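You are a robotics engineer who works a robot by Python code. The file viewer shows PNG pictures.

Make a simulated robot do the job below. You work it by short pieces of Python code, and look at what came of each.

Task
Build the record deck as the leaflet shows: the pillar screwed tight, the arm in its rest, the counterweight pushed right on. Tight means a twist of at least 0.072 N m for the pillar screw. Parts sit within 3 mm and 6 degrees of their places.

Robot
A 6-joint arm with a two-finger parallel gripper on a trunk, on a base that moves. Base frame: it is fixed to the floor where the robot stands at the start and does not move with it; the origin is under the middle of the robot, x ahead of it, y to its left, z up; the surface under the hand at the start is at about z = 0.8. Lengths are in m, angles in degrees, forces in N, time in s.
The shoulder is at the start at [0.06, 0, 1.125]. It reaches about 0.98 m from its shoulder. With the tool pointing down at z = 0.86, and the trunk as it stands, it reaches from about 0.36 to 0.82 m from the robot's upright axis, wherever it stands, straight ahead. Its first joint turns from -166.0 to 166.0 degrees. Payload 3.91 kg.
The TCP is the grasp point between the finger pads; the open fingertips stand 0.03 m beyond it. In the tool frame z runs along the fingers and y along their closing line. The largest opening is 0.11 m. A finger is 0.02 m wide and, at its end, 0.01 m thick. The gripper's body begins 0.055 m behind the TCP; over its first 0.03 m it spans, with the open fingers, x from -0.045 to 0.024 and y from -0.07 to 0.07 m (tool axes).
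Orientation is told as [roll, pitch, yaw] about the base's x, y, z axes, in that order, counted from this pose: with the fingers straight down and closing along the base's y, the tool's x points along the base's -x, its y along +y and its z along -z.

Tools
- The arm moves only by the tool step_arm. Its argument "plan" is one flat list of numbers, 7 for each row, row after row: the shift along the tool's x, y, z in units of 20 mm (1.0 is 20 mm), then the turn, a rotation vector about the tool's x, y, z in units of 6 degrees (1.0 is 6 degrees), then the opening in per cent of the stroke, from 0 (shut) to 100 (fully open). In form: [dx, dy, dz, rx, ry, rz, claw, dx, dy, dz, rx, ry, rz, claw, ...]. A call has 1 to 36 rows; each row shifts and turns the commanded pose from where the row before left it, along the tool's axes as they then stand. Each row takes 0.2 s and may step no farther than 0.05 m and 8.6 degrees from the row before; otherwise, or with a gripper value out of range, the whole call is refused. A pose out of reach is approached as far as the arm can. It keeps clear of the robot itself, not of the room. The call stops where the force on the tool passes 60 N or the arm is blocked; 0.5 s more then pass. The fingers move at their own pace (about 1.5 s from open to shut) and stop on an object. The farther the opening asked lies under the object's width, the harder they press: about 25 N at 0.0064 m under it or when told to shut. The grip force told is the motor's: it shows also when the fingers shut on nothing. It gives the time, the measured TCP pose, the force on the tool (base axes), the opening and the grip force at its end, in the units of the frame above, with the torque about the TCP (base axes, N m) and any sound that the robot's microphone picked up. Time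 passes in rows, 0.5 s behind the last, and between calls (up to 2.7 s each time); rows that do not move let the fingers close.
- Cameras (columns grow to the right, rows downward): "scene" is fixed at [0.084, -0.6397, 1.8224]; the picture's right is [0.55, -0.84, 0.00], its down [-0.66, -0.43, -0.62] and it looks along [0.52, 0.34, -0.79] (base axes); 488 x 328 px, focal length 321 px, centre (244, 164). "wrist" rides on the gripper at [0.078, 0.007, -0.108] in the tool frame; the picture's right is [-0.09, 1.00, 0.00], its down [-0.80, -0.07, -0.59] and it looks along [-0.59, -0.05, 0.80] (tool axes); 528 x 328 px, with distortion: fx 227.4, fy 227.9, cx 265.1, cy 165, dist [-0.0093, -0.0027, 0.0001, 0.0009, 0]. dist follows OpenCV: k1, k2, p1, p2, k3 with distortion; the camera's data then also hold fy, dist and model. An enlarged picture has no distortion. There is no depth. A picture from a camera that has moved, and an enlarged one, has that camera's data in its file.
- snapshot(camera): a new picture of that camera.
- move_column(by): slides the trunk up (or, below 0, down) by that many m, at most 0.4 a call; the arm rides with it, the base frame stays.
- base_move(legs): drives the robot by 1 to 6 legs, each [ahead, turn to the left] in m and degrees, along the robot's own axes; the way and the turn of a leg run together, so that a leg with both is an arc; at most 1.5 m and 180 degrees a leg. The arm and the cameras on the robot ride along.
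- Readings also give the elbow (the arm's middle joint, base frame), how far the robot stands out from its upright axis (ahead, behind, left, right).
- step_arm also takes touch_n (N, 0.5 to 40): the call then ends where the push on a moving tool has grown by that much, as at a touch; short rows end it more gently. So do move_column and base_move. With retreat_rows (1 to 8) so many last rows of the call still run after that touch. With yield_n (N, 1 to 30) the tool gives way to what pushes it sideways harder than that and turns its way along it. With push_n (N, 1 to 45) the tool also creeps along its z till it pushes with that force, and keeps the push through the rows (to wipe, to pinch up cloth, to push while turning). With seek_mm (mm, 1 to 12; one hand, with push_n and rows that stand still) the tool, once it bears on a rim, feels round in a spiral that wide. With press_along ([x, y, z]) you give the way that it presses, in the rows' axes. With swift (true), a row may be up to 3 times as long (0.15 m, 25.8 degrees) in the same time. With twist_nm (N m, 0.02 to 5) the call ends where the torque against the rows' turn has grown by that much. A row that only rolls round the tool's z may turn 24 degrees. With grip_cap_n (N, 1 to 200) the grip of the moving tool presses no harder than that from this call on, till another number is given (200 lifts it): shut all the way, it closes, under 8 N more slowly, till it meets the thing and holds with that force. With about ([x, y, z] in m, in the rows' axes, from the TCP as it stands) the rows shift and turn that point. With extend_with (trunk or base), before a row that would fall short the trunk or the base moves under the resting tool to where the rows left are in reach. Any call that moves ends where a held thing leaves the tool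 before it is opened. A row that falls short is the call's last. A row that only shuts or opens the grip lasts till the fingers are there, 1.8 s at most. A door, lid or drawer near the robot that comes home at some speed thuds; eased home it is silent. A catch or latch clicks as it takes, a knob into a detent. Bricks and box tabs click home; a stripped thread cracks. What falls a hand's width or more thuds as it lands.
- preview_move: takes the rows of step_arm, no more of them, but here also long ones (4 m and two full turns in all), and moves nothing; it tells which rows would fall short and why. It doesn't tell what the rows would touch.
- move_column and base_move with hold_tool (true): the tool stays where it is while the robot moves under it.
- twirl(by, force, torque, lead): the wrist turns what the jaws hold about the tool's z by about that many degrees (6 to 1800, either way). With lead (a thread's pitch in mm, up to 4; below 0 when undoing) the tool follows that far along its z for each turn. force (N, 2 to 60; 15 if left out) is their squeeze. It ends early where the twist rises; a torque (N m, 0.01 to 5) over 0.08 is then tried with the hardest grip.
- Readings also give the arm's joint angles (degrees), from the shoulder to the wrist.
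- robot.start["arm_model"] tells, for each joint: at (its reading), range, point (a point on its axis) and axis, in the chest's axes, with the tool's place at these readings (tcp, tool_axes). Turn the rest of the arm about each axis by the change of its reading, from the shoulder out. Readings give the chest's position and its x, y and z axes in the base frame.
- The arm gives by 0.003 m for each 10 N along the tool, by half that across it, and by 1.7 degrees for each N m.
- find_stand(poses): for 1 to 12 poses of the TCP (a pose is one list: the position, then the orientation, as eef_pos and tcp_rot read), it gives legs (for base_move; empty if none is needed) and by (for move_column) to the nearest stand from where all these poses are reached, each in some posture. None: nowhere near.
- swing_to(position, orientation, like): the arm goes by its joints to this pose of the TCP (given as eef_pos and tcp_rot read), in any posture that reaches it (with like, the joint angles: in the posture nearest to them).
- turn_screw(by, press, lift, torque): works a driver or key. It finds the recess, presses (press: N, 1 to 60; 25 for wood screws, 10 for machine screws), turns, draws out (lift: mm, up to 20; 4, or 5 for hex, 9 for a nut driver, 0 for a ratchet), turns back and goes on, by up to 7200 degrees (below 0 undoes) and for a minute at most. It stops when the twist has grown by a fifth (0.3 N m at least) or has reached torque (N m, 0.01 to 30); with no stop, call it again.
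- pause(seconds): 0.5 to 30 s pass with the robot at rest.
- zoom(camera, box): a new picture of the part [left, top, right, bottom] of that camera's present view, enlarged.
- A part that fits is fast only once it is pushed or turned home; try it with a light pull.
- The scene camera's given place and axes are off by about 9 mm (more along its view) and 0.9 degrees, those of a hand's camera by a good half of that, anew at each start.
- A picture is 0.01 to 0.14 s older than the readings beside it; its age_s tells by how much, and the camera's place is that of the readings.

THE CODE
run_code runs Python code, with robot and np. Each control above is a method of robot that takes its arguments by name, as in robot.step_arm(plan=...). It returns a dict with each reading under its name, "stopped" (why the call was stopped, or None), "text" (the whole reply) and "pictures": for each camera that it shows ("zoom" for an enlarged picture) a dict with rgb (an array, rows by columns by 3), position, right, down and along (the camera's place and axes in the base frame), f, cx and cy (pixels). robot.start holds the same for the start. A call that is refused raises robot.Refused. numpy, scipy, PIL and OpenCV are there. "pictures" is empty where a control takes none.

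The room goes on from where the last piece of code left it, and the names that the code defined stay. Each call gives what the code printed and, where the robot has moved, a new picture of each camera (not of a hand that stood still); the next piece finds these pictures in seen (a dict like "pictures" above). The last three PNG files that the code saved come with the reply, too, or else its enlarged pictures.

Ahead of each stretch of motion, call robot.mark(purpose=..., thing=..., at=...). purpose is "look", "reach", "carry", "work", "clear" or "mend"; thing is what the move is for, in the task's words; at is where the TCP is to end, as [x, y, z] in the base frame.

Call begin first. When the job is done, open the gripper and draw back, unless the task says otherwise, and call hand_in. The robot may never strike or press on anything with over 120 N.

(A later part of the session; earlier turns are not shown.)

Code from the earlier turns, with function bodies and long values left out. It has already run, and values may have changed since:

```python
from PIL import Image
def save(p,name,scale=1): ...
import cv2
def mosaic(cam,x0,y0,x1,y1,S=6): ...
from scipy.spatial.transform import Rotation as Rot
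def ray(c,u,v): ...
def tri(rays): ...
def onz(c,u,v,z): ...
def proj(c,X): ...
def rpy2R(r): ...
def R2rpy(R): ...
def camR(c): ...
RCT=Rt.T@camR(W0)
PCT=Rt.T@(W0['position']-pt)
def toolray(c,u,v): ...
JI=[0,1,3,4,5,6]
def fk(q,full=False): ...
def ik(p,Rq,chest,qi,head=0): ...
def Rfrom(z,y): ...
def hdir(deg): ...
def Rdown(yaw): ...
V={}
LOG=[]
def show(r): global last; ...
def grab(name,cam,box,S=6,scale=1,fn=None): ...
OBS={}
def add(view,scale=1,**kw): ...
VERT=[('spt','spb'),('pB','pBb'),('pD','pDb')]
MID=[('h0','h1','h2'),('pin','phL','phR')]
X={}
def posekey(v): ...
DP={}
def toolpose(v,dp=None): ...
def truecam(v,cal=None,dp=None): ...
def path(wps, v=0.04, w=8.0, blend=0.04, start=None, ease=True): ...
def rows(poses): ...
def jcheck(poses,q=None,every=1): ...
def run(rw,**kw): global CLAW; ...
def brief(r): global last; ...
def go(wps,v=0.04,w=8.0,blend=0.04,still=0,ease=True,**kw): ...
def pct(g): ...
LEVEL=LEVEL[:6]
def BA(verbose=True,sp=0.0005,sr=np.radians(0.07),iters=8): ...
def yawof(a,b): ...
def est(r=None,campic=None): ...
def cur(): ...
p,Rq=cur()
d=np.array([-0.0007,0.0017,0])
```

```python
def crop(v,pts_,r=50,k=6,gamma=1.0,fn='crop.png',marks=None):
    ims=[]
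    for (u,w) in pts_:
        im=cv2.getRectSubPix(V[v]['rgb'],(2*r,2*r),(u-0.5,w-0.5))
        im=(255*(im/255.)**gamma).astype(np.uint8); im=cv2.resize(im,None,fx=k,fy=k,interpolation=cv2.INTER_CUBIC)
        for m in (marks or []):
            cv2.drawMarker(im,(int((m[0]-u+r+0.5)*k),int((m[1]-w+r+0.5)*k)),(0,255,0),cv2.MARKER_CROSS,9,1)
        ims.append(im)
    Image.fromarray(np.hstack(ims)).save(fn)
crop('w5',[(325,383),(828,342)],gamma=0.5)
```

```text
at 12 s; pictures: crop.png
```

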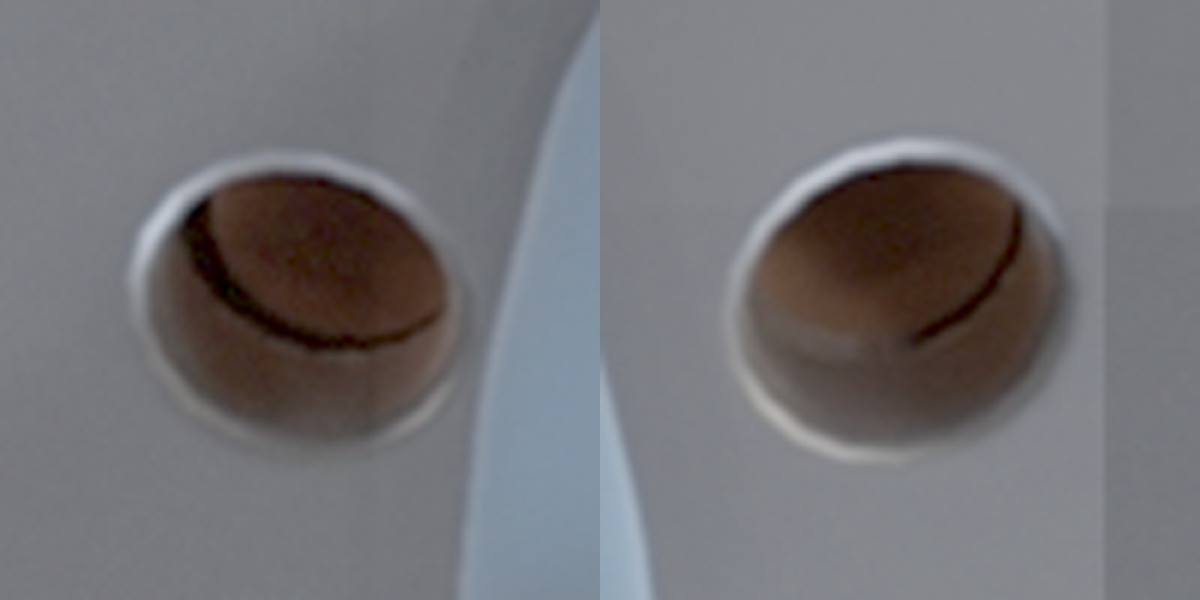

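```python
def grab(name,cam,box,S=6,scale=1,fn=None):
    d=mosaic(cam,*box,S=S); d['cam']=cam
    c=d if cam=='wrist' else (last.get('pictures',{}).get('wrist'))
    p,Rq=est(last,last.get('pictures',{}).get('wrist'))
    d['pos']=p; d['rpy']=R2rpy(Rq); d['gap']=last['finger_gap']
    if cam=='wrist':
        Rc=Rq@RCT; d['position']=p+Rq@PCT; d['right'],d['down'],d['along']=Rc[:,0],Rc[:,1],Rc[:,2]
    V[name]=d; save(d,fn or name+'.png',scale); return d
# re-base the earlier views on the averaged pose readings
for names,l in [(('w1a','w1b','s1'),LOG[0]),(('w2','w2b','s2'),LOG[1]),(('w3',),LOG[2]),(('w4','s4','w4b','w4c'),LOG[3]),(('w5',),LOG[4])]:
    p,Rq=est(l,V[names[0]])
    for n in names:
        d=V[n]; d['pos']=p; d['rpy']=R2rpy(Rq)
        if d['cam']=='wrist':
            Rc=Rq@RCT; d['position']=p+Rq@PCT; d['right'],d['down'],d['along']=Rc[:,0],Rc[:,1],Rc[:,2]
DP.clear()
add('w4b',1,plat=(402,719))
add('w5',1,Ppin=(574,592),PL=(828,342),PR=(325,383),P1=(918,224),P2=(219,284),P3=(270,485),P4=(906,435))
LEVEL.append(['PL','PR','P1','P2','P3','P4']); MID.append(('Ppin','PL','PR')); VERT+= [('PL','h1'),('PR','h2')]
for k,n in dict(Ppin='Hpin',PL='HL',PR='HR',P1='H1',P2='H2',P3='H3',P4='H4').items(): X[k]=X[n]+[0,0.001,-0.055]
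BA(['h0','PL','PR','Ppin','s1','s2','sb1','c1','plat','mat'])
p,Rq=cur()
robot.mark(purpose='clear',thing='pillar',at=(p+[0,0,0.06]).tolist())
CLAW=30
rw=[[0]*6+[30]]+rows(path([(p+[0,0,0.085],None,30),([X['s1'][0],X['s1'][1],0.93],Rdown(69.8),20),([X['s1'][0],X['s1'][1],0.872],None,20)],blend=0.04))
print(len(rw))
```

```text
chi2 88 n 143
scene [-4.7667  9.0921  0.1696] [-0.2073  0.2157 -0.2013]
wrist [-2.9897  0.3822  0.028 ] [-0.0474 -0.3076  0.0046] sd [0.48 0.28 1.54] [0.1  0.09 0.08] f [0.0094 0.029  0.0007]
  big w0 pc1 [-0.8  3.8]
h0 [0.8634 0.172  0.8446] [0.6 0.4 1.7]
PL [0.8738 0.2001 0.8494] [0.7 0.4 1.9]
PR [0.8531 0.1438 0.8493] [0.6 0.5 1.9]
Ppin [0.8634 0.1719 0.8944] [0.7 0.4 1.8]
s1 [ 0.6199 -0.1737  0.8204] [0.6 0.5 1.7]
s2 [ 0.6059 -0.2168  0.8205] [0.6 0.6 1.7]
sb1 [ 0.6144 -0.1554  0.8127] [0.6 0.5 1.6]
c1 [ 0.4592 -0.2847  0.8059] [0.7 0.7 1.7]
plat [ 0.811  -0.0354  0.839 ] [0.6 0.5 1.6]
mat [ 0.7405 -0.2542  0.8309] [0.7 0.6 1.8]
18
at 12 s; pictures: none, as the robot has not moved
```

```python
r=run(rw[:1])
robot.mark(purpose='reach',thing='pillar screw',at=[float(X['s1'][0]),float(X['s1'][1]),0.846])
r=run(rw[1:])
grab('w6','wrist',(170,40,370,205));
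grab('s6','scene',(170,80,260,215),scale=1.8);
```

```text
time_s: 12.7 | eef_pos: [0.8613, 0.1727, 0.8869] | tcp_rot: [0.3, 0.2, -20.1] | wrist_force: [0.4, 0.4, 0.1] | mean force: [-0.1, 0.03, -0.37] | ft_torque: [-0.02, -0.02, -0.01] | finger_gap: 0.0328 | grip_force: 0.0 | joint angles: [-15.9, 53.3, 0.0, 83.1, 0.5, 43.6, 35.6] | joints allow a turn about the tool's z of: [130.0, -200.0]
time_s: 16.5 | eef_pos: [0.6178, -0.1736, 0.8719] | tcp_rot: [0.1, 0.0, 69.7] | wrist_force: [-0.8, -0.2, -0.2] | ft_torque: [-0.02, 0.0, -0.04] | finger_gap: 0.0231 | grip_force: 0.1 | joint angles: [25.9, 36.2, 0.0, 128.9, 0.0, 15.0, -95.6] | joints allow a turn about the tool's z of: [260.0, -80.0]
at 17 s; pictures: scene, wrist, w6.png, s6.png
```

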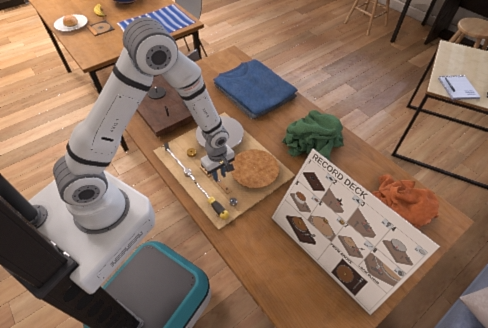

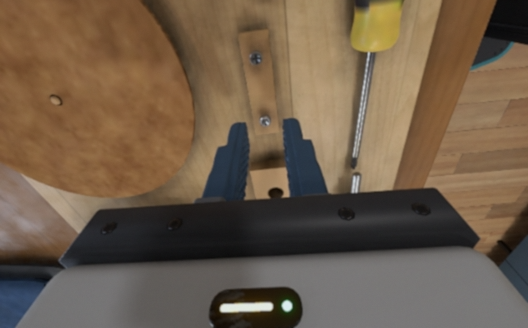

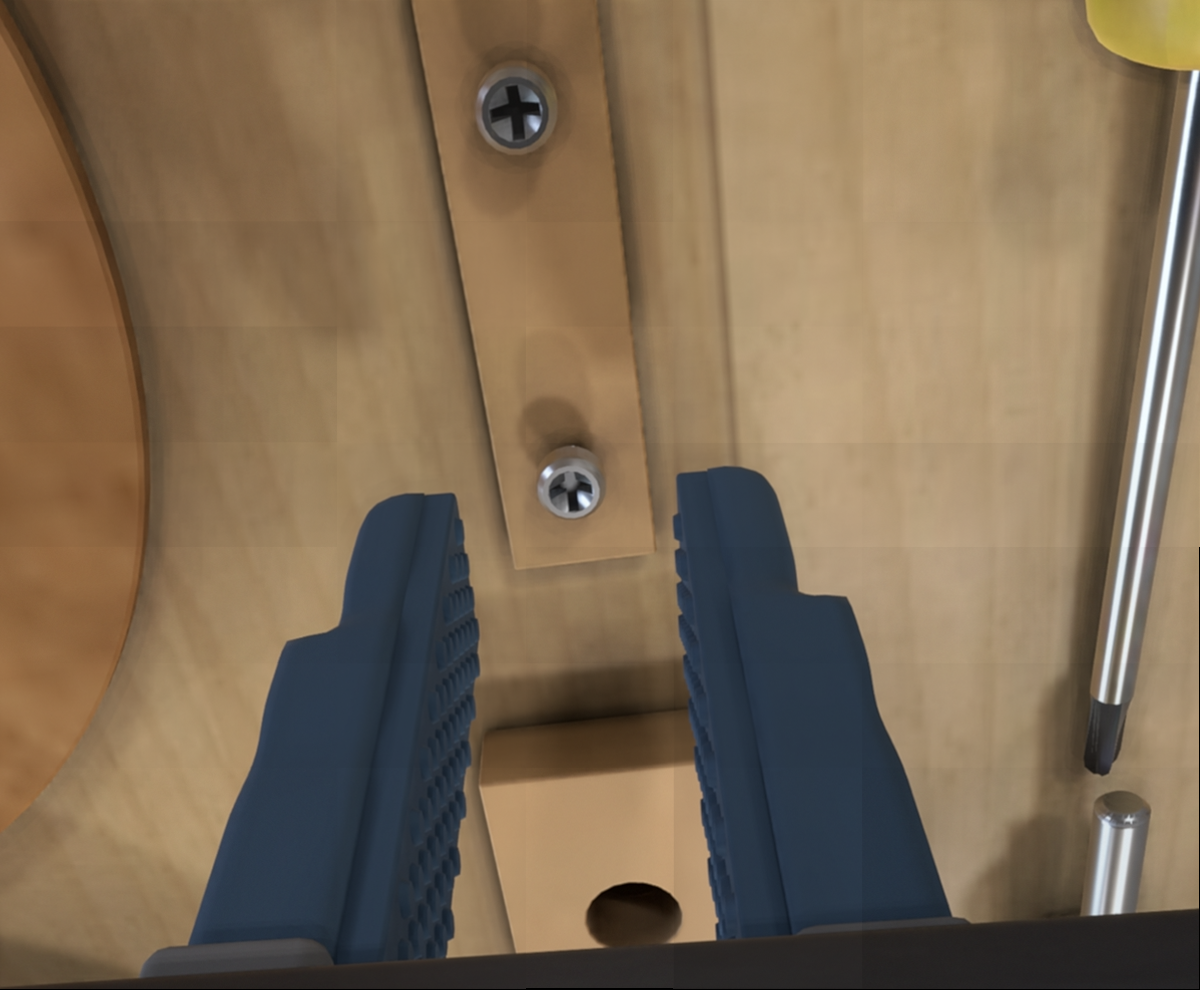

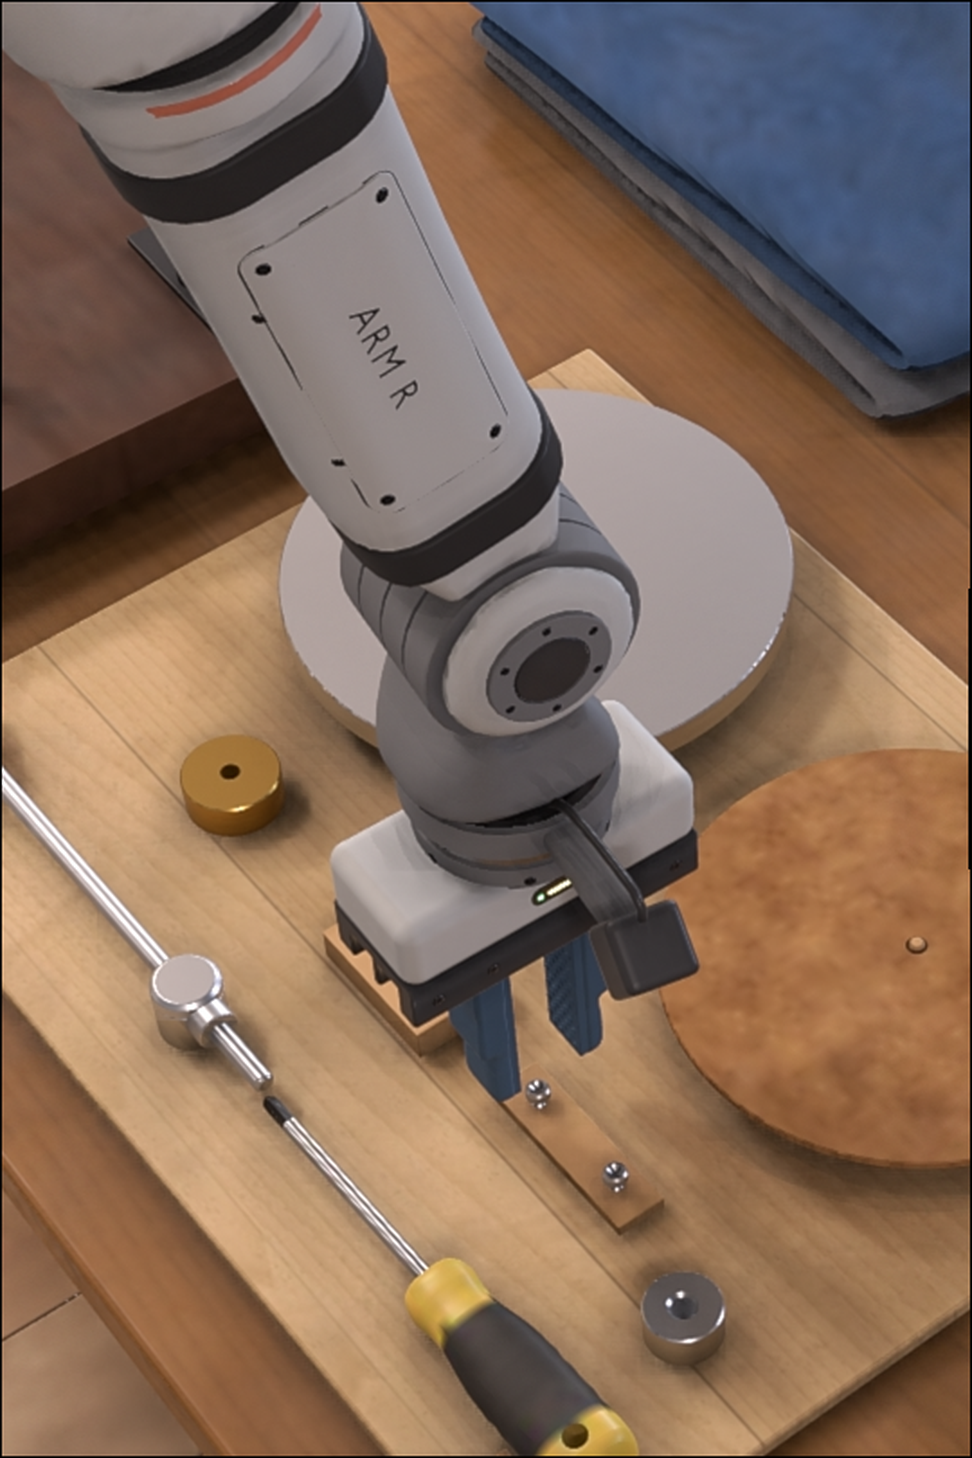

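```python
add('w6',1,s1=(571,491),s2=(516,112),sb1=(654,551),sb2=(515,568),fLp=(453,493),fRp=(677,474),dtip=(1099,772),stub=(1123,810))
add('s6',1.8,fLp=(586,1053),fRp=(519,1097))
del OBS[('s6','fLp')],OBS[('s6','fRp')]
add('s0P',1.6,dtip=(526,738),stub=(525,722)); add('w0',1,dtip=(881,422),stub=(869,440))
grab('w6b','wrist',(0,0,215,205));
grab('w6c','wrist',(320,0,470,205));
BA(['s1','s2','sb1','c1','plat','mat','dtip','stub','PL','PR'])
print(DP[posekey(V['w6'])]*1e3, toolpose(V['w6'])[0], R2rpy(toolpose(V['w6'])[1]))
```

```text
chi2 105 n 155
scene [-4.523   9.2079 -0.8948] [-0.1811  0.1805 -0.1359]
wrist [-2.7815  0.3124 -0.4762] [-0.0158 -0.2841  0.0466] sd [0.4  0.27 1.47] [0.09 0.08 0.08] f [0.0094 0.0291 0.0008]
  big w0 pc1 [-0.8  3.8]
  big w2 sb1 [-2.  4.]
s1 [ 0.6191 -0.1729  0.8218] [0.4 0.4 1.5]
s2 [ 0.6052 -0.2157  0.8218] [0.4 0.4 1.5]
sb1 [ 0.6143 -0.1554  0.8128] [0.4 0.4 1.5]
c1 [ 0.4588 -0.284   0.8065] [0.6 0.6 1.6]
plat [ 0.8105 -0.0351  0.8395] [0.5 0.5 1.6]
mat [ 0.7399 -0.2538  0.8315] [0.6 0.6 1.7]
dtip [ 0.5674 -0.0911  0.8132] [0.4 0.5 1.6]
stub [ 0.5672 -0.0935  0.8255] [0.4 0.4 1.6]
PL [0.8734 0.2002 0.85  ] [0.6 0.4 1.9]
PR [0.8527 0.144  0.85  ] [0.5 0.5 1.9]
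[ 0.2293 -0.4059 -0.0752 -0.2228 -0.1496  0.3044] [ 0.6182 -0.1742  0.8722] [ 0.0927  0.009  69.7174]
at 17 s; pictures: w6b.png, w6c.png
```

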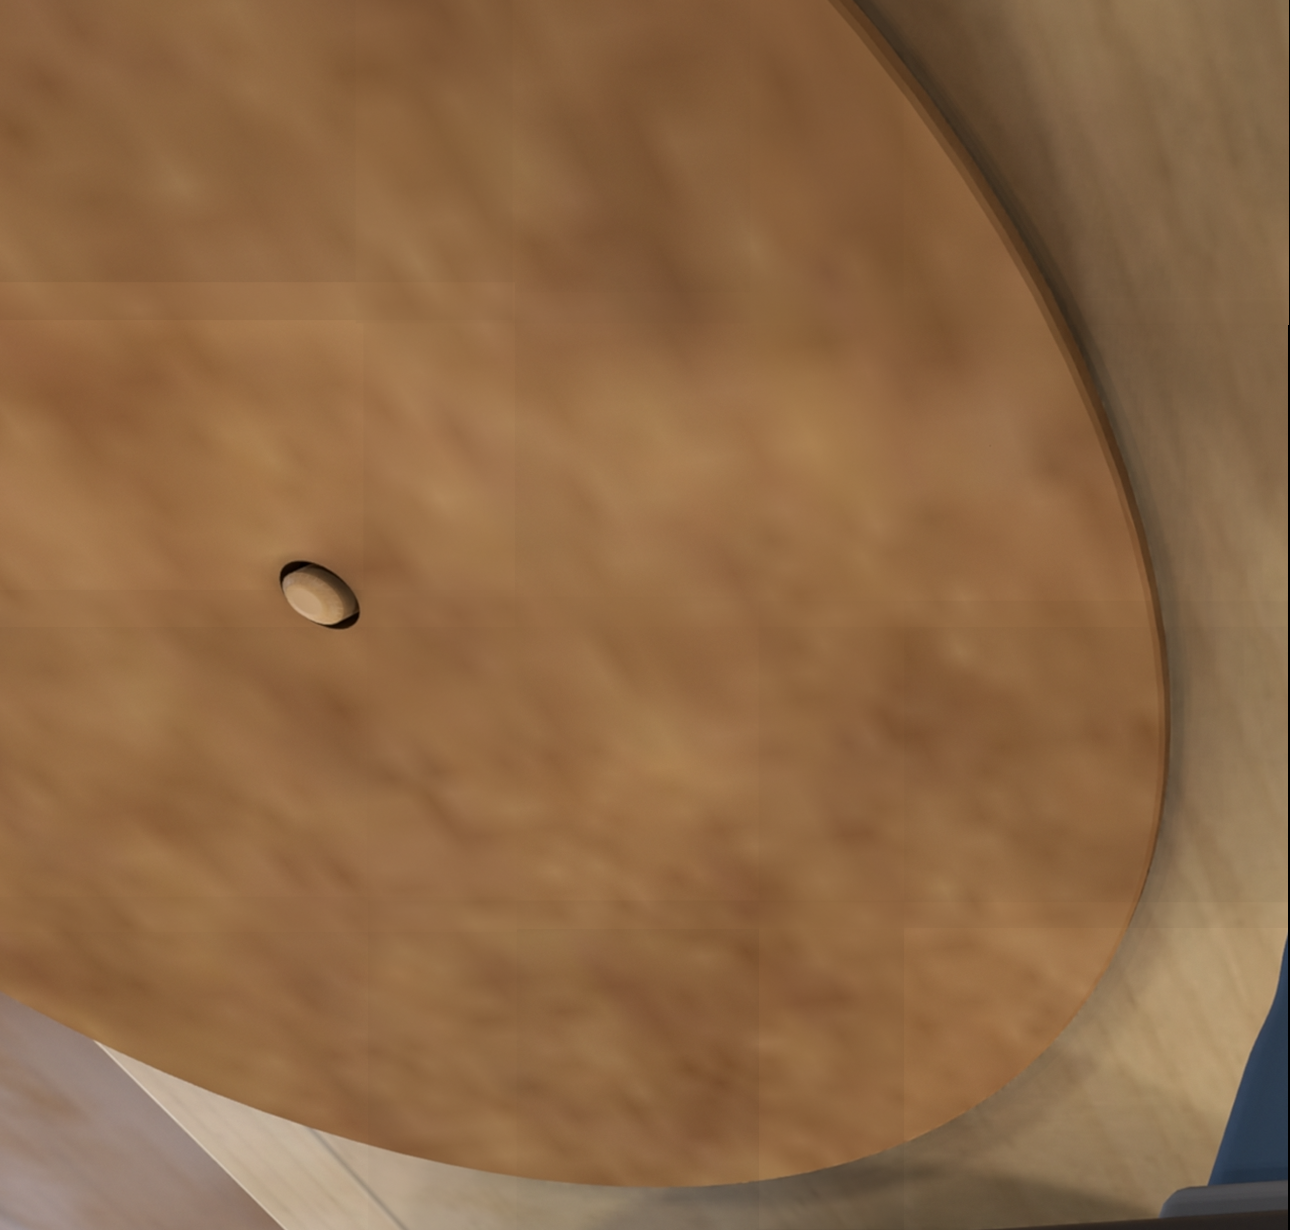

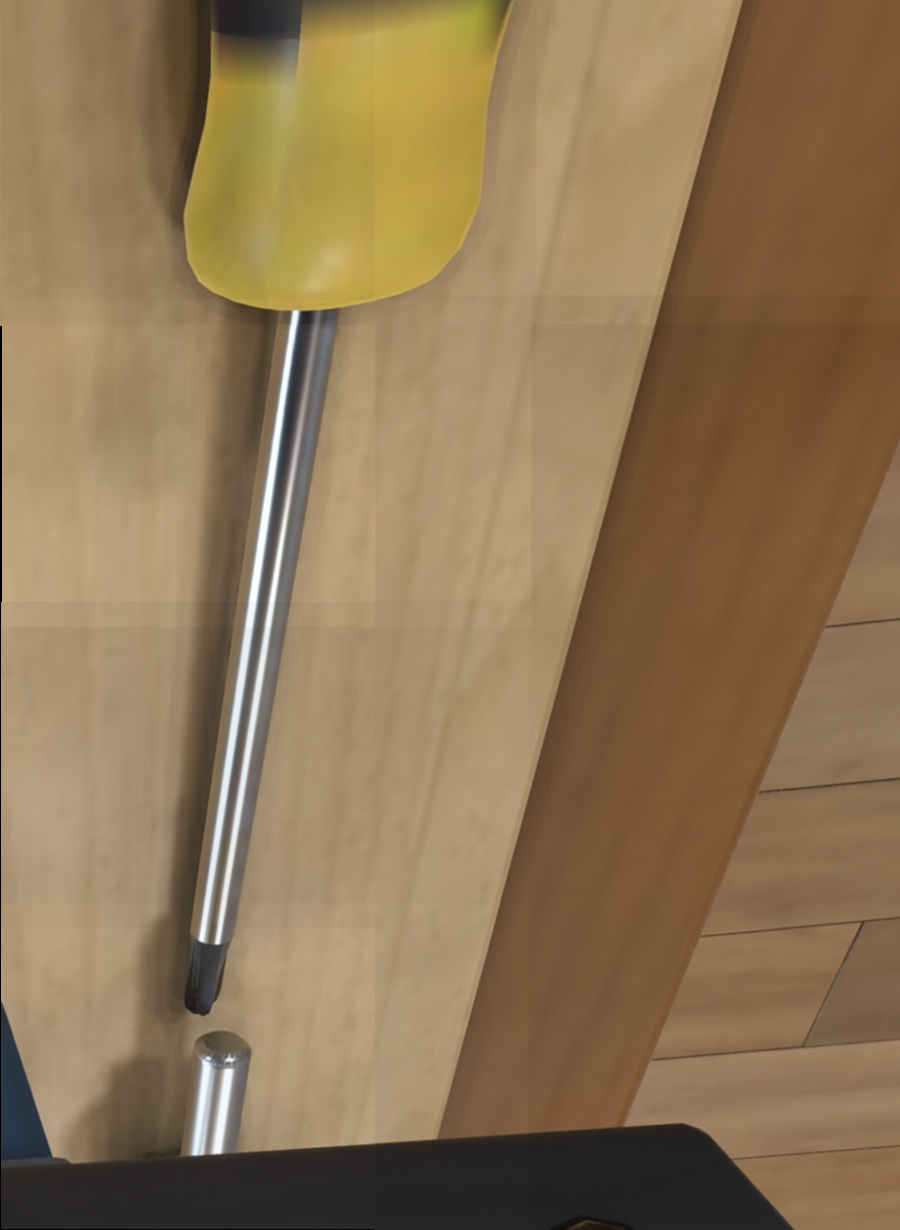

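```python
add('w6b',1,mat=(320,595))
def tp(view): return toolpose(V[view])
def gor(view,wps,v=0.04,w=8.0,blend=0.04,still=0,ease=True,extra=None,**kw):
    # like go, but starting from the fitted pose of that view
    rw=rows(path(wps,v,w,blend,start=tp(view),ease=ease)); rw+=[[0]*6+[rw[-1][6]]]*still
    if extra: rw+=extra
    assert len(rw)<=36,len(rw)
    return run(rw,**kw)
g=np.array([0.6191,-0.1729,0.8460])
robot.mark(purpose='reach',thing='pillar screw',at=g.tolist())
r=gor('w6',[(g+[0,0,0.012],Rdown(69.8),18),(g,None,16)],v=0.012,blend=0.004,extra=[[0]*6+[0]],grip_cap_n=12)
grab('w7','wrist',(221,100,309,154),scale=2);
```

```text
time_s: 18.8 | eef_pos: [0.62, -0.1715, 0.8469] | tcp_rot: [-0.2, 0.3, 69.5] | wrist_force: [-0.6, 0.1, 0.9] | ft_torque: [0.01, 0.01, 0.03] | finger_gap: 0.0088 | grip_force: 11.8 | joint angles: [25.4, 40.1, 0.0, 128.3, -1.3, 11.3, -93.8] | joints allow a turn about the tool's z of: [270.0, -80.0]
at 19 s; pictures: scene, wrist, w7.png
```

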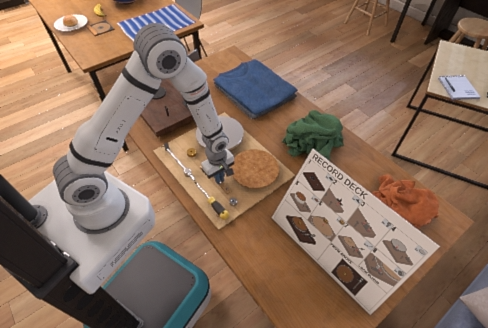

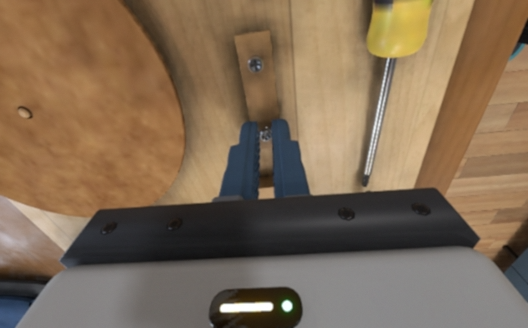

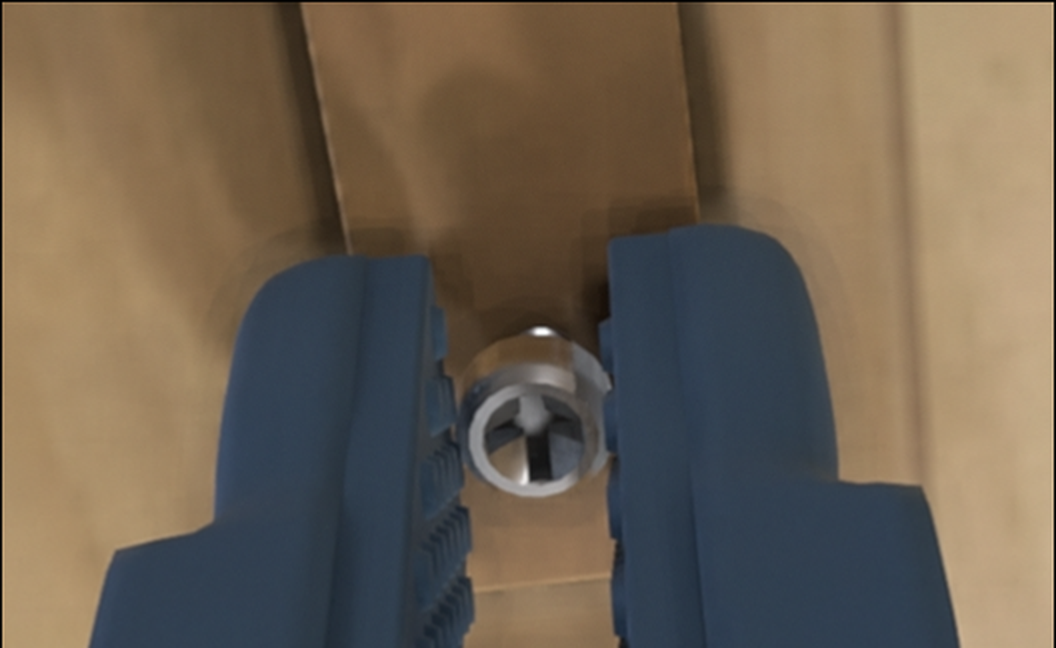

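```python
grab('w7b','wrist',(200,20,330,160));
p,Rq=cur()
t=np.array([0.8734,0.2002,0.90])
robot.mark(purpose='carry',thing='pillar screw',at=[0.8734,0.2002,0.885])
r=go([(p+[0,0,0.085],Rdown(69.8),0),(t+[0,0,0.06],None,0),(t,None,0)],blend=0.025,still=1)
grab('w8','wrist',(200,45,330,160),scale=1.5);
grab('s8','scene',(150,70,231,125),scale=2);
```

```text
time_s: 22.7 | eef_pos: [0.8731, 0.201, 0.8991] | tcp_rot: [0.3, 0.1, 70.1] | wrist_force: [0.8, -0.4, -0.4] | ft_torque: [0.0, 0.01, -0.02] | finger_gap: 0.0088 | grip_force: 12.0 | joint angles: [-18.1, 54.3, 0.0, 78.3, 0.2, 47.6, -52.1] | joints allow a turn about the tool's z of: [220.0, -120.0]
at 23 s; pictures: scene, wrist, w7b.png, w8.png, s8.png
```

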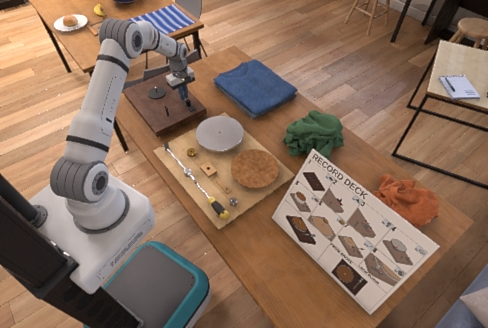

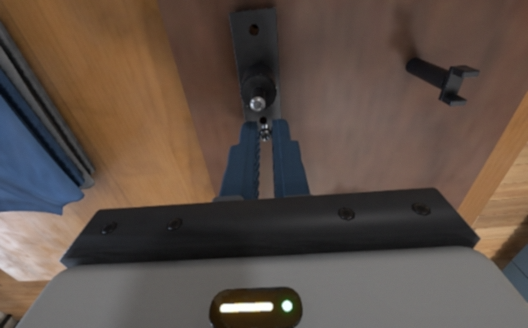

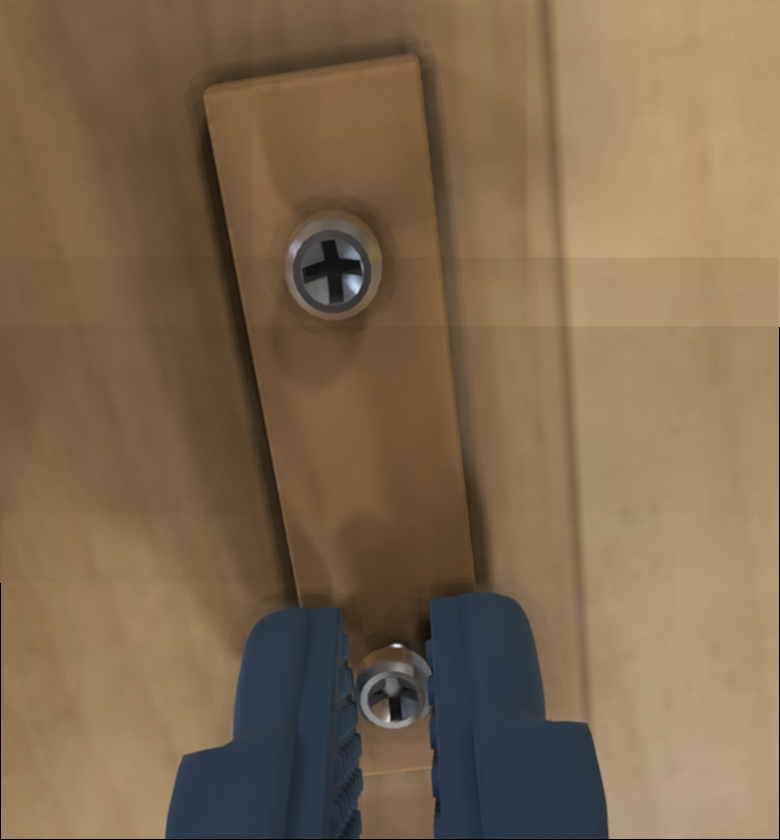

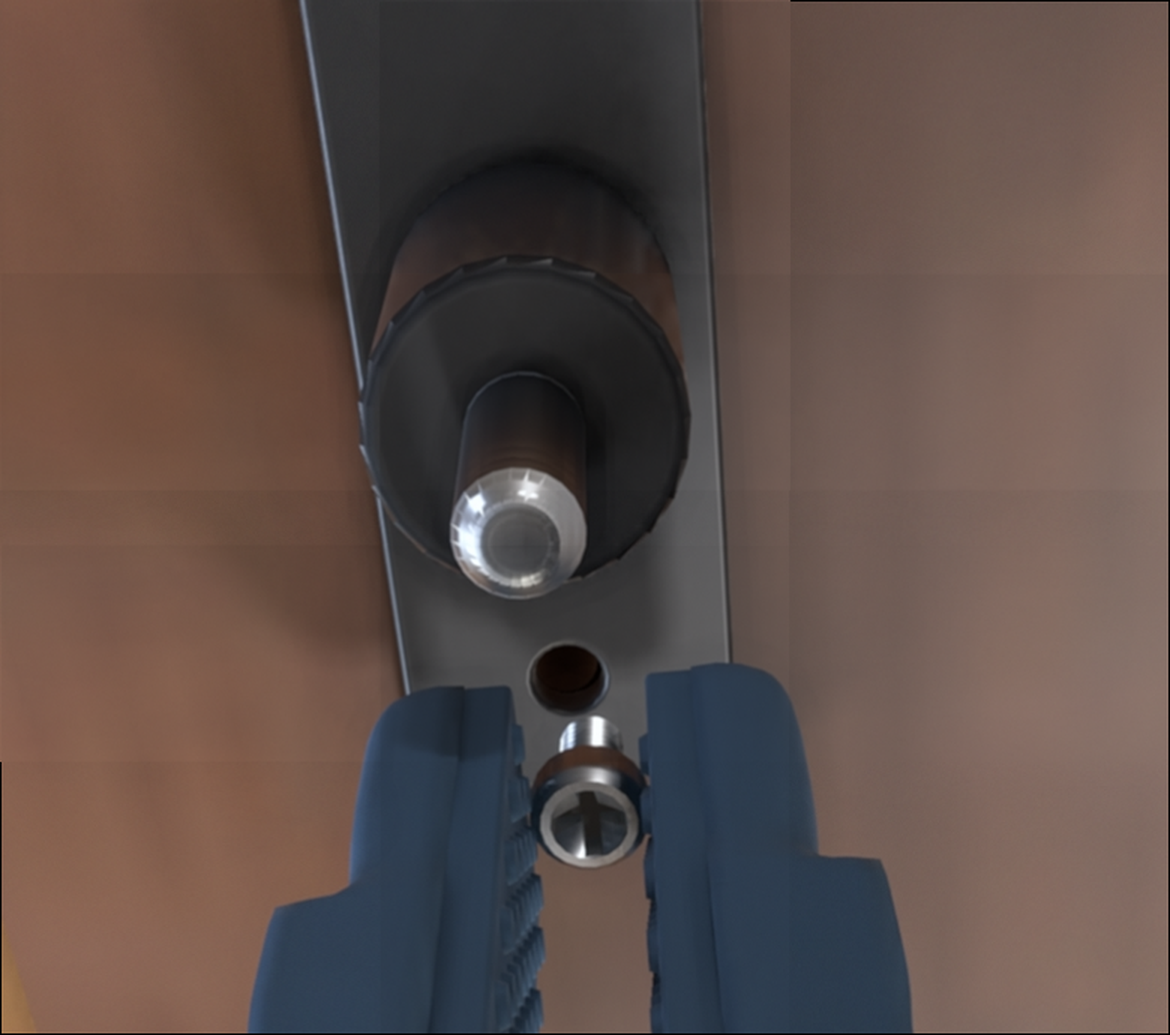

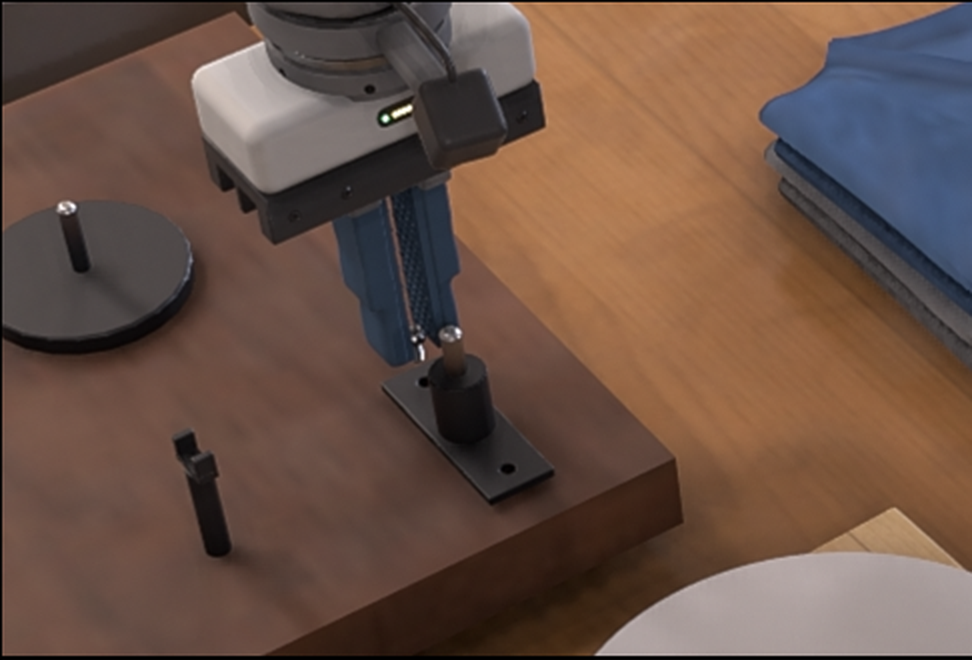

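```python
add('w7b',1,s2=(333,271),sb3=(205,93),sb4=(417,58),fLp=(341,609),fRp=(431,600))
add('w8',1.5,PL=(568,678),Ppin=(520,540))
add('s8',2,Ppin=(450,333),PR=(507,468),P2=(492,499),P3=(554,472),P1=(382,385))
grab('w8b','wrist',(210,0,300,60));
grab('w8c','wrist',(395,45,490,115),scale=2);
BA(['s1','s2','PL','PR','Ppin'])
def totool(view,Pw): p,Rq=tp(view); return Rq.T@(np.asarray(Pw)-p)
def toworld(view,Pt): p,Rq=tp(view); return p+Rq@np.asarray(Pt)
def tc(view): return truecam(V[view])
def on_tool_plane(view,u,v,axis,val):
    o,d=ray(tc(view),u,v); p,Rq=tp(view); o=Rq.T@(o-p); d=Rq.T@d; return o+d*(val-o[axis])/d[axis]
hd=totool('w7b',onz(tc('w7b'),393,700,X['s1'][2])); print('head in tool',hd, totool('w7b',X['s1']))
hd8=on_tool_plane('w8',588/1.5,824/1.5,2,hd[2]); print(hd8)
for L_ in (0.012,0.014,0.016):
    print(L_,proj(tc('w8'),toworld('w8',hd8+[0,0,L_]))*1.5,proj(tc('w8'),toworld('w8',hd8+[0.002,0,L_]))*1.5)
print('hole in tool',totool('w8',onz(tc('w8'),568/1.5,678/1.5,X['PL'][2])),totool('w8',X['PL']))
print(proj(tc('s8'),toworld('w8',hd8))*2,proj(tc('s8'),toworld('w8',hd8+[0,0,.015]))*2)
crop('s8',[(211,182)],r=30,k=12)
```

```text
chi2 123 n 168
scene [-4.7855  8.9588 -2.3321] [-0.1225  0.1644 -0.0792]
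wrist [-2.7239  0.2733 -0.4541] [-0.027  -0.2638  0.0931] sd [0.33 0.24 1.44] [0.08 0.07 0.07] f [0.0095 0.0291 0.0008]
  big w0 pc1 [-0.8  3.8]
  big w2 sb1 [-2.   4.1]
s1 [ 0.6193 -0.1725  0.8218] [0.3 0.3 1.5]
s2 [ 0.6054 -0.2154  0.8218] [0.3 0.3 1.5]
PL [0.8738 0.2003 0.8489] [0.4 0.3 1.5]
PR [0.8529 0.1439 0.849 ] [0.4 0.3 1.5]
Ppin [0.8633 0.172  0.8942] [0.4 0.3 1.5]
head in tool [-0.0002 -0.      0.0249] [0.0001 0.0005 0.0249]
[-0.0001 -0.0001  0.0249]
0.012 [587.9369 749.0382] [585.6235 726.2328]
0.014 [587.9271 737.4036] [585.6365 714.739 ]
0.016 [587.9174 725.9953] [585.6493 703.4704]
hole in tool [-0.0003 -0.0018  0.0507] [-0.0003 -0.0018  0.0507]
[412.8498 331.4816] [418.4152 362.7664]
at 23 s; pictures: w8b.png, w8c.png, crop.png
```

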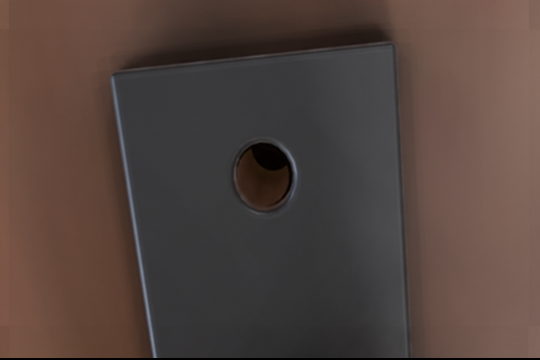

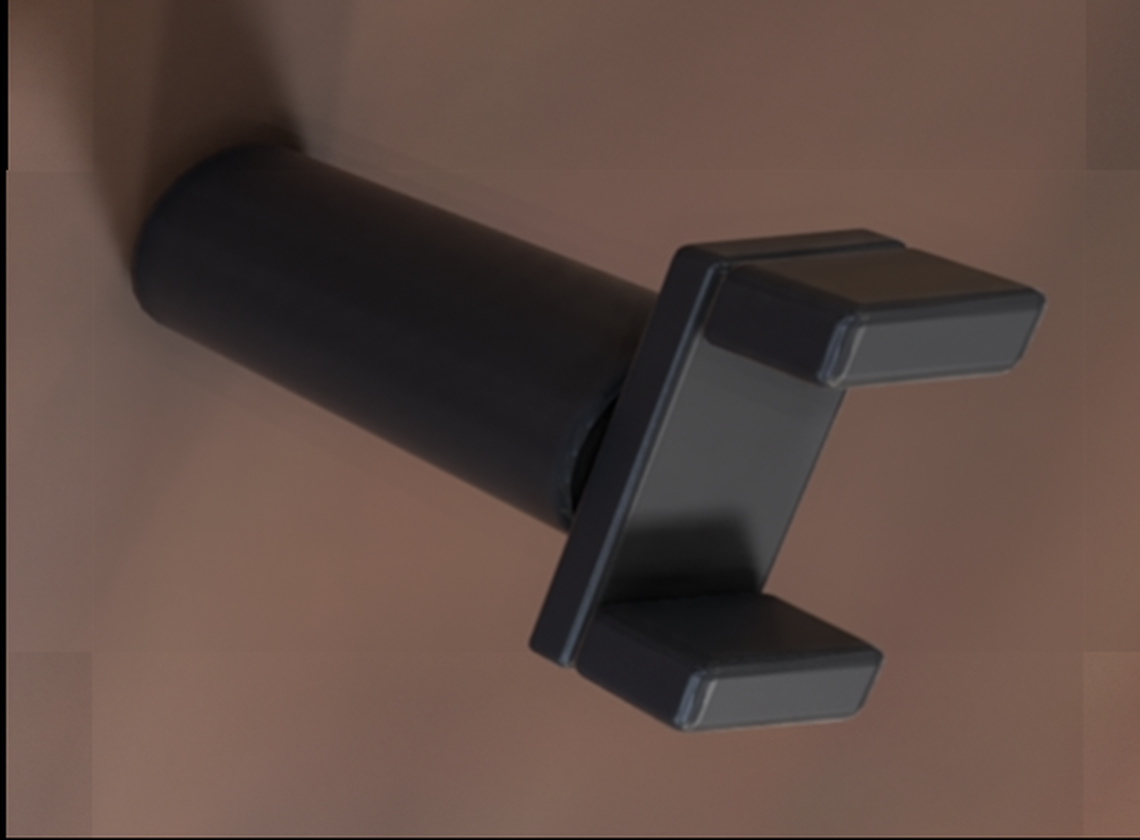

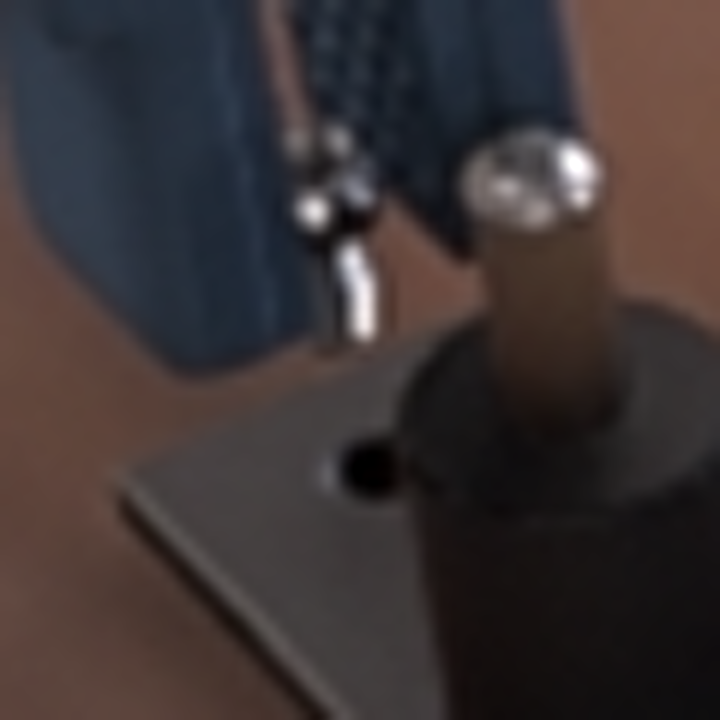

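```python
def shift(d,n=3,claw=None,still=0,rot=(0,0,0),**kw):
    c=CLAW if claw is None else claw
    rw=[list(np.array(d)/n/0.02)+list(np.array(rot)/n/6.)+[c]]*n+[[0]*6+[c]]*still
    return run(rw,**kw)
add('w8b',1,PR=(265,176),P2=(393,44),P3=(112,74))
add('w8c',2,rest1=(940,340),rest2=(785,693)); add('s1',2,rest1=(684,639),rest2=(663,615))
X['rest1']=X['restm']+[-.003,-.007,0]; X['rest2']=X['restm']+[.003,.007,0]; LEVEL.append(['rest1','rest2','restm']); MID.append(('restm','rest1','rest2'))
r=shift([-0.0002,-0.0019,0.010],n=3)
grab('w9','wrist',(221,88,309,142),scale=2);
```

```text
time_s: 23.8 | eef_pos: [0.8742, 0.2, 0.8903] | tcp_rot: [0.3, 0.1, 70.1] | wrist_force: [0.5, 0.1, 0.1] | ft_torque: [-0.03, 0.01, 0.01] | finger_gap: 0.0088 | grip_force: 11.9 | joint angles: [-18.0, 55.5, 0.0, 77.6, 0.2, 47.0, -52.2] | joints allow a turn about the tool's z of: [220.0, -120.0]
at 24 s; pictures: scene, wrist, w9.png
```

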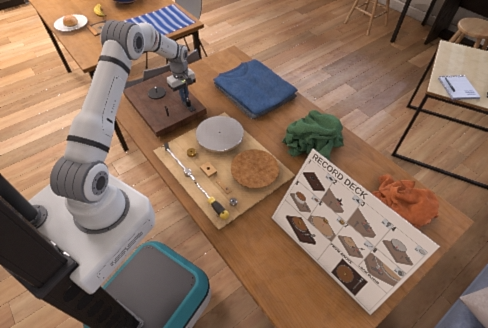

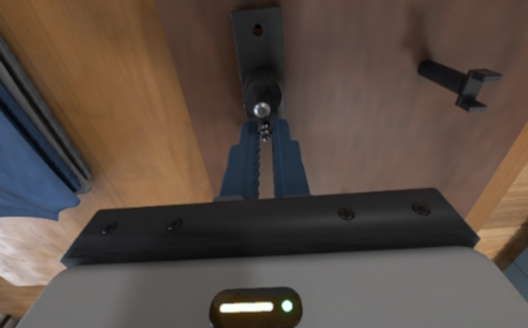

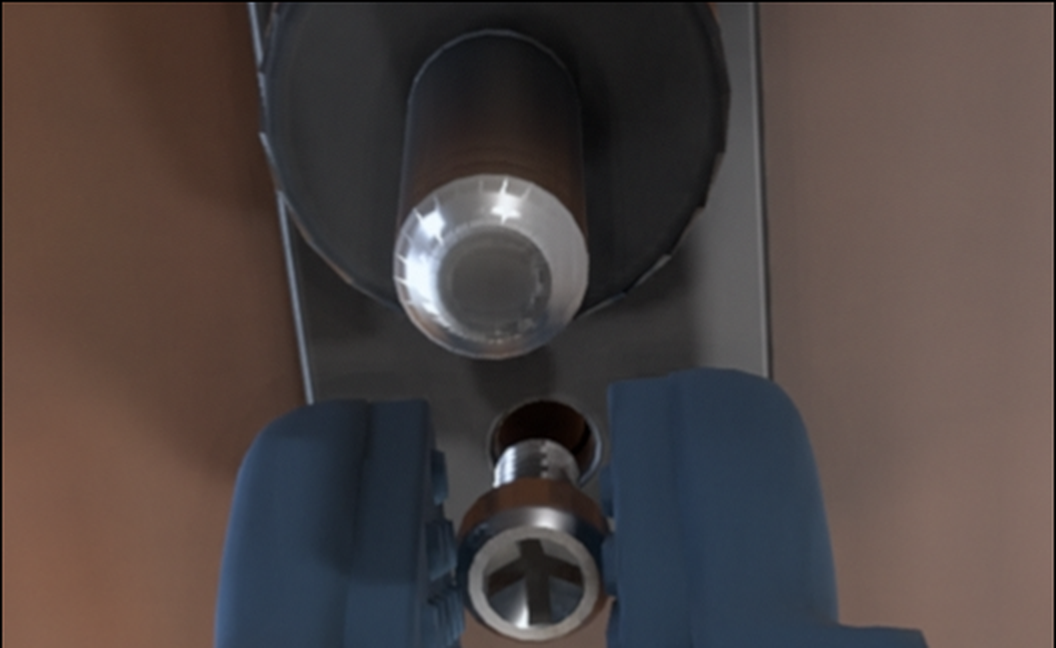

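```python
add('w9',2,PL=(545,447),Ppin=(492,281))
grab('w9b','wrist',(210,0,300,60)); 
BA(['PL','PR','Ppin','rest1','rest2','restb'])
print('hole in tool',totool('w9',onz(tc('w9'),545/2,447/2,X['PL'][2])),totool('w9',X['PL']))
print(proj(tc('w9'),toworld('w9',hd8+[0,0,.0135]))*2, on_tool_plane('w9',537/2,475/2,2,0.038))
```

```text
chi2 127 n 177
scene [-4.6734  8.7216 -1.7839] [-0.1378  0.1544 -0.0723]
wrist [-2.7093  0.2744 -0.4587] [-0.0254 -0.2609  0.0871] sd [0.32 0.23 1.44] [0.08 0.07 0.06] f [0.0095 0.0291 0.0008]
  big w0 pc1 [-0.8  3.8]
  big w2 sb1 [-2.   4.1]
PL [0.8737 0.2003 0.8489] [0.3 0.3 1.5]
PR [0.853  0.144  0.8489] [0.3 0.3 1.5]
Ppin [0.8633 0.172  0.8941] [0.3 0.3 1.5]
rest1 [0.7624 0.2017 0.8949] [0.4 0.4 1.5]
rest2 [0.7675 0.2155 0.8949] [0.4 0.4 1.5]
restb [0.765  0.2085 0.8455] [0.4 0.4 1.5]
hole in tool [-0.      0.0007  0.0414] [-0.      0.0007  0.0414]
[531.8194 471.3199] [-0.0001  0.0002  0.038 ]
at 24 s; pictures: w9b.png
```

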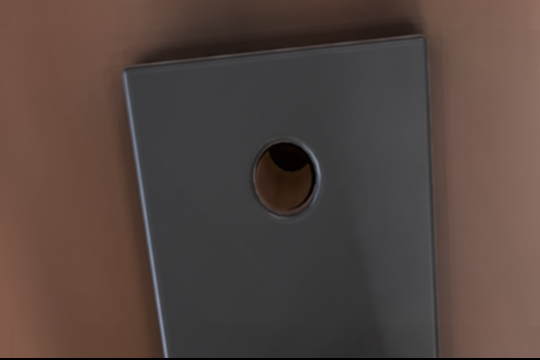

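```python
p0=cur()[0]
rw=[[0,0.0004/0.02,0.0015/0.02,0,0,0,0]]+[[0,0,0.0012/0.02,0,0,0,0]]*6
r=run(rw,touch_n=2.5); print(cur()[0]-p0)
grab('w10','wrist',(221,88,309,142),scale=2);
```

```text
time_s: 26.0 | eef_pos: [0.8742, 0.1997, 0.8822] | tcp_rot: [0.3, 0.1, 70.1] | wrist_force: [-0.5, 1.1, 0.9] | ft_torque: [0.0, 0.0, 0.02] | finger_gap: 0.0088 | grip_force: 11.8 | joint angles: [-18.0, 56.2, 0.0, 77.6, 0.2, 46.3, -52.2] | joints allow a turn about the tool's z of: [220.0, -120.0] | stopped in row 7: the force on the tool changed by as much as was asked; the commanded pose now lies on the row's line, as far along as the tool got
[-0.0002 -0.0002 -0.008 ]
at 26 s; pictures: scene, wrist, w10.png
```

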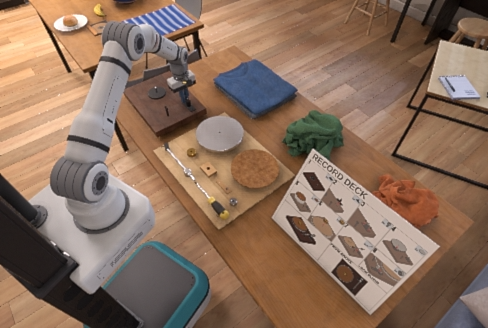

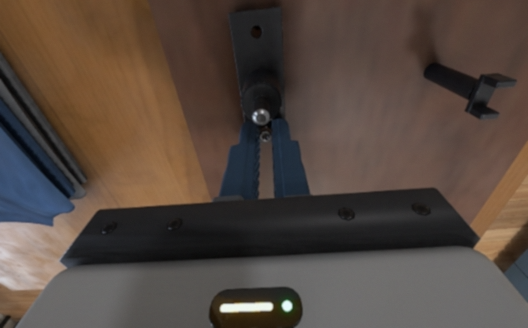

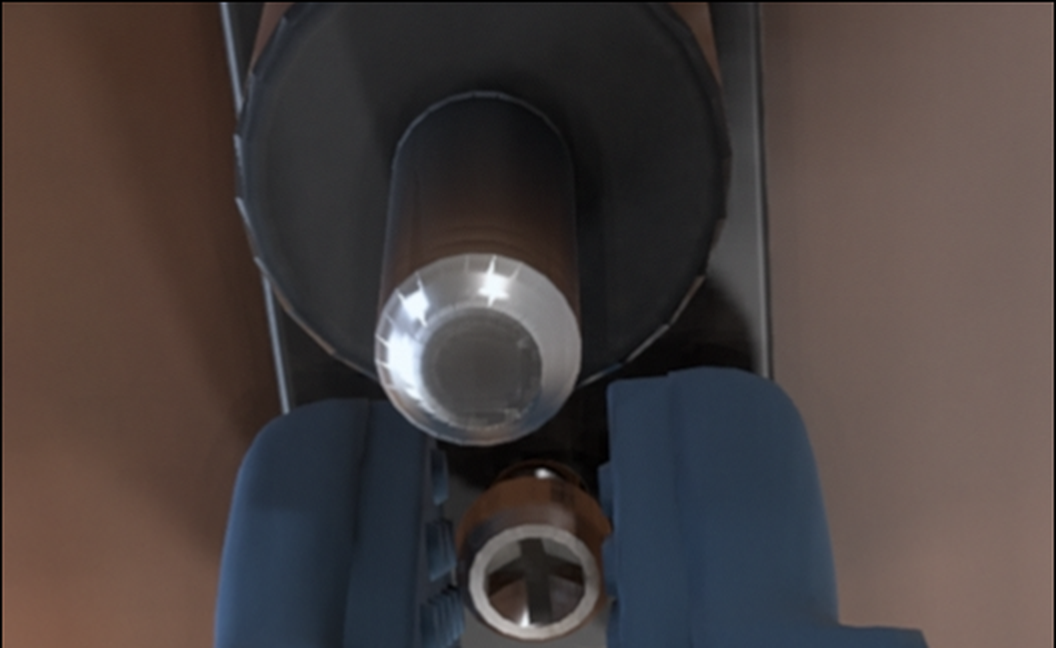

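```python
p,Rq=cur()
robot.mark(purpose='clear',thing='pillar screw',at=(p+[0,0,0.06]).tolist())
r=run([[0]*6+[16]])
grab('w11','wrist',(221,88,309,142),scale=2);
s2=X['s2'].copy()
robot.mark(purpose='reach',thing='second pillar screw',at=[float(s2[0]),float(s2[1]),0.8467])
r=go([(p+[0,0,0.075],Rdown(69.8),18),([s2[0],s2[1],0.93],None,18),([s2[0],s2[1],0.866],None,18)],blend=0.02)
grab('w12','wrist',(200,20,330,160));
grab('s12','scene',(150,70,231,125),scale=2);
```

```text
time_s: 26.8 | eef_pos: [0.8748, 0.1987, 0.8828] | tcp_rot: [0.3, 0.1, 70.1] | wrist_force: [0.1, -0.1, -0.5] | mean force: [0.31, 0.21, 0.59] | ft_torque: [0.0, 0.02, -0.01] | finger_gap: 0.0171 | grip_force: 0.1 | joint angles: [-18.0, 56.1, 0.0, 77.8, 0.2, 46.2, -52.2] | joints allow a turn about the tool's z of: [220.0, -120.0]
time_s: 30.9 | eef_pos: [0.6028, -0.2124, 0.8653] | tcp_rot: [0.0, -0.3, 69.6] | wrist_force: [0.5, 0.1, 0.1] | ft_torque: [0.01, 0.01, 0.0] | finger_gap: 0.0198 | grip_force: 0.1 | joint angles: [32.0, 37.7, 0.0, 127.7, 1.0, 14.8, -102.5] | joints allow a turn about the tool's z of: [270.0, -70.0]
at 31 s; pictures: scene, wrist, w11.png, w12.png, s12.png
```

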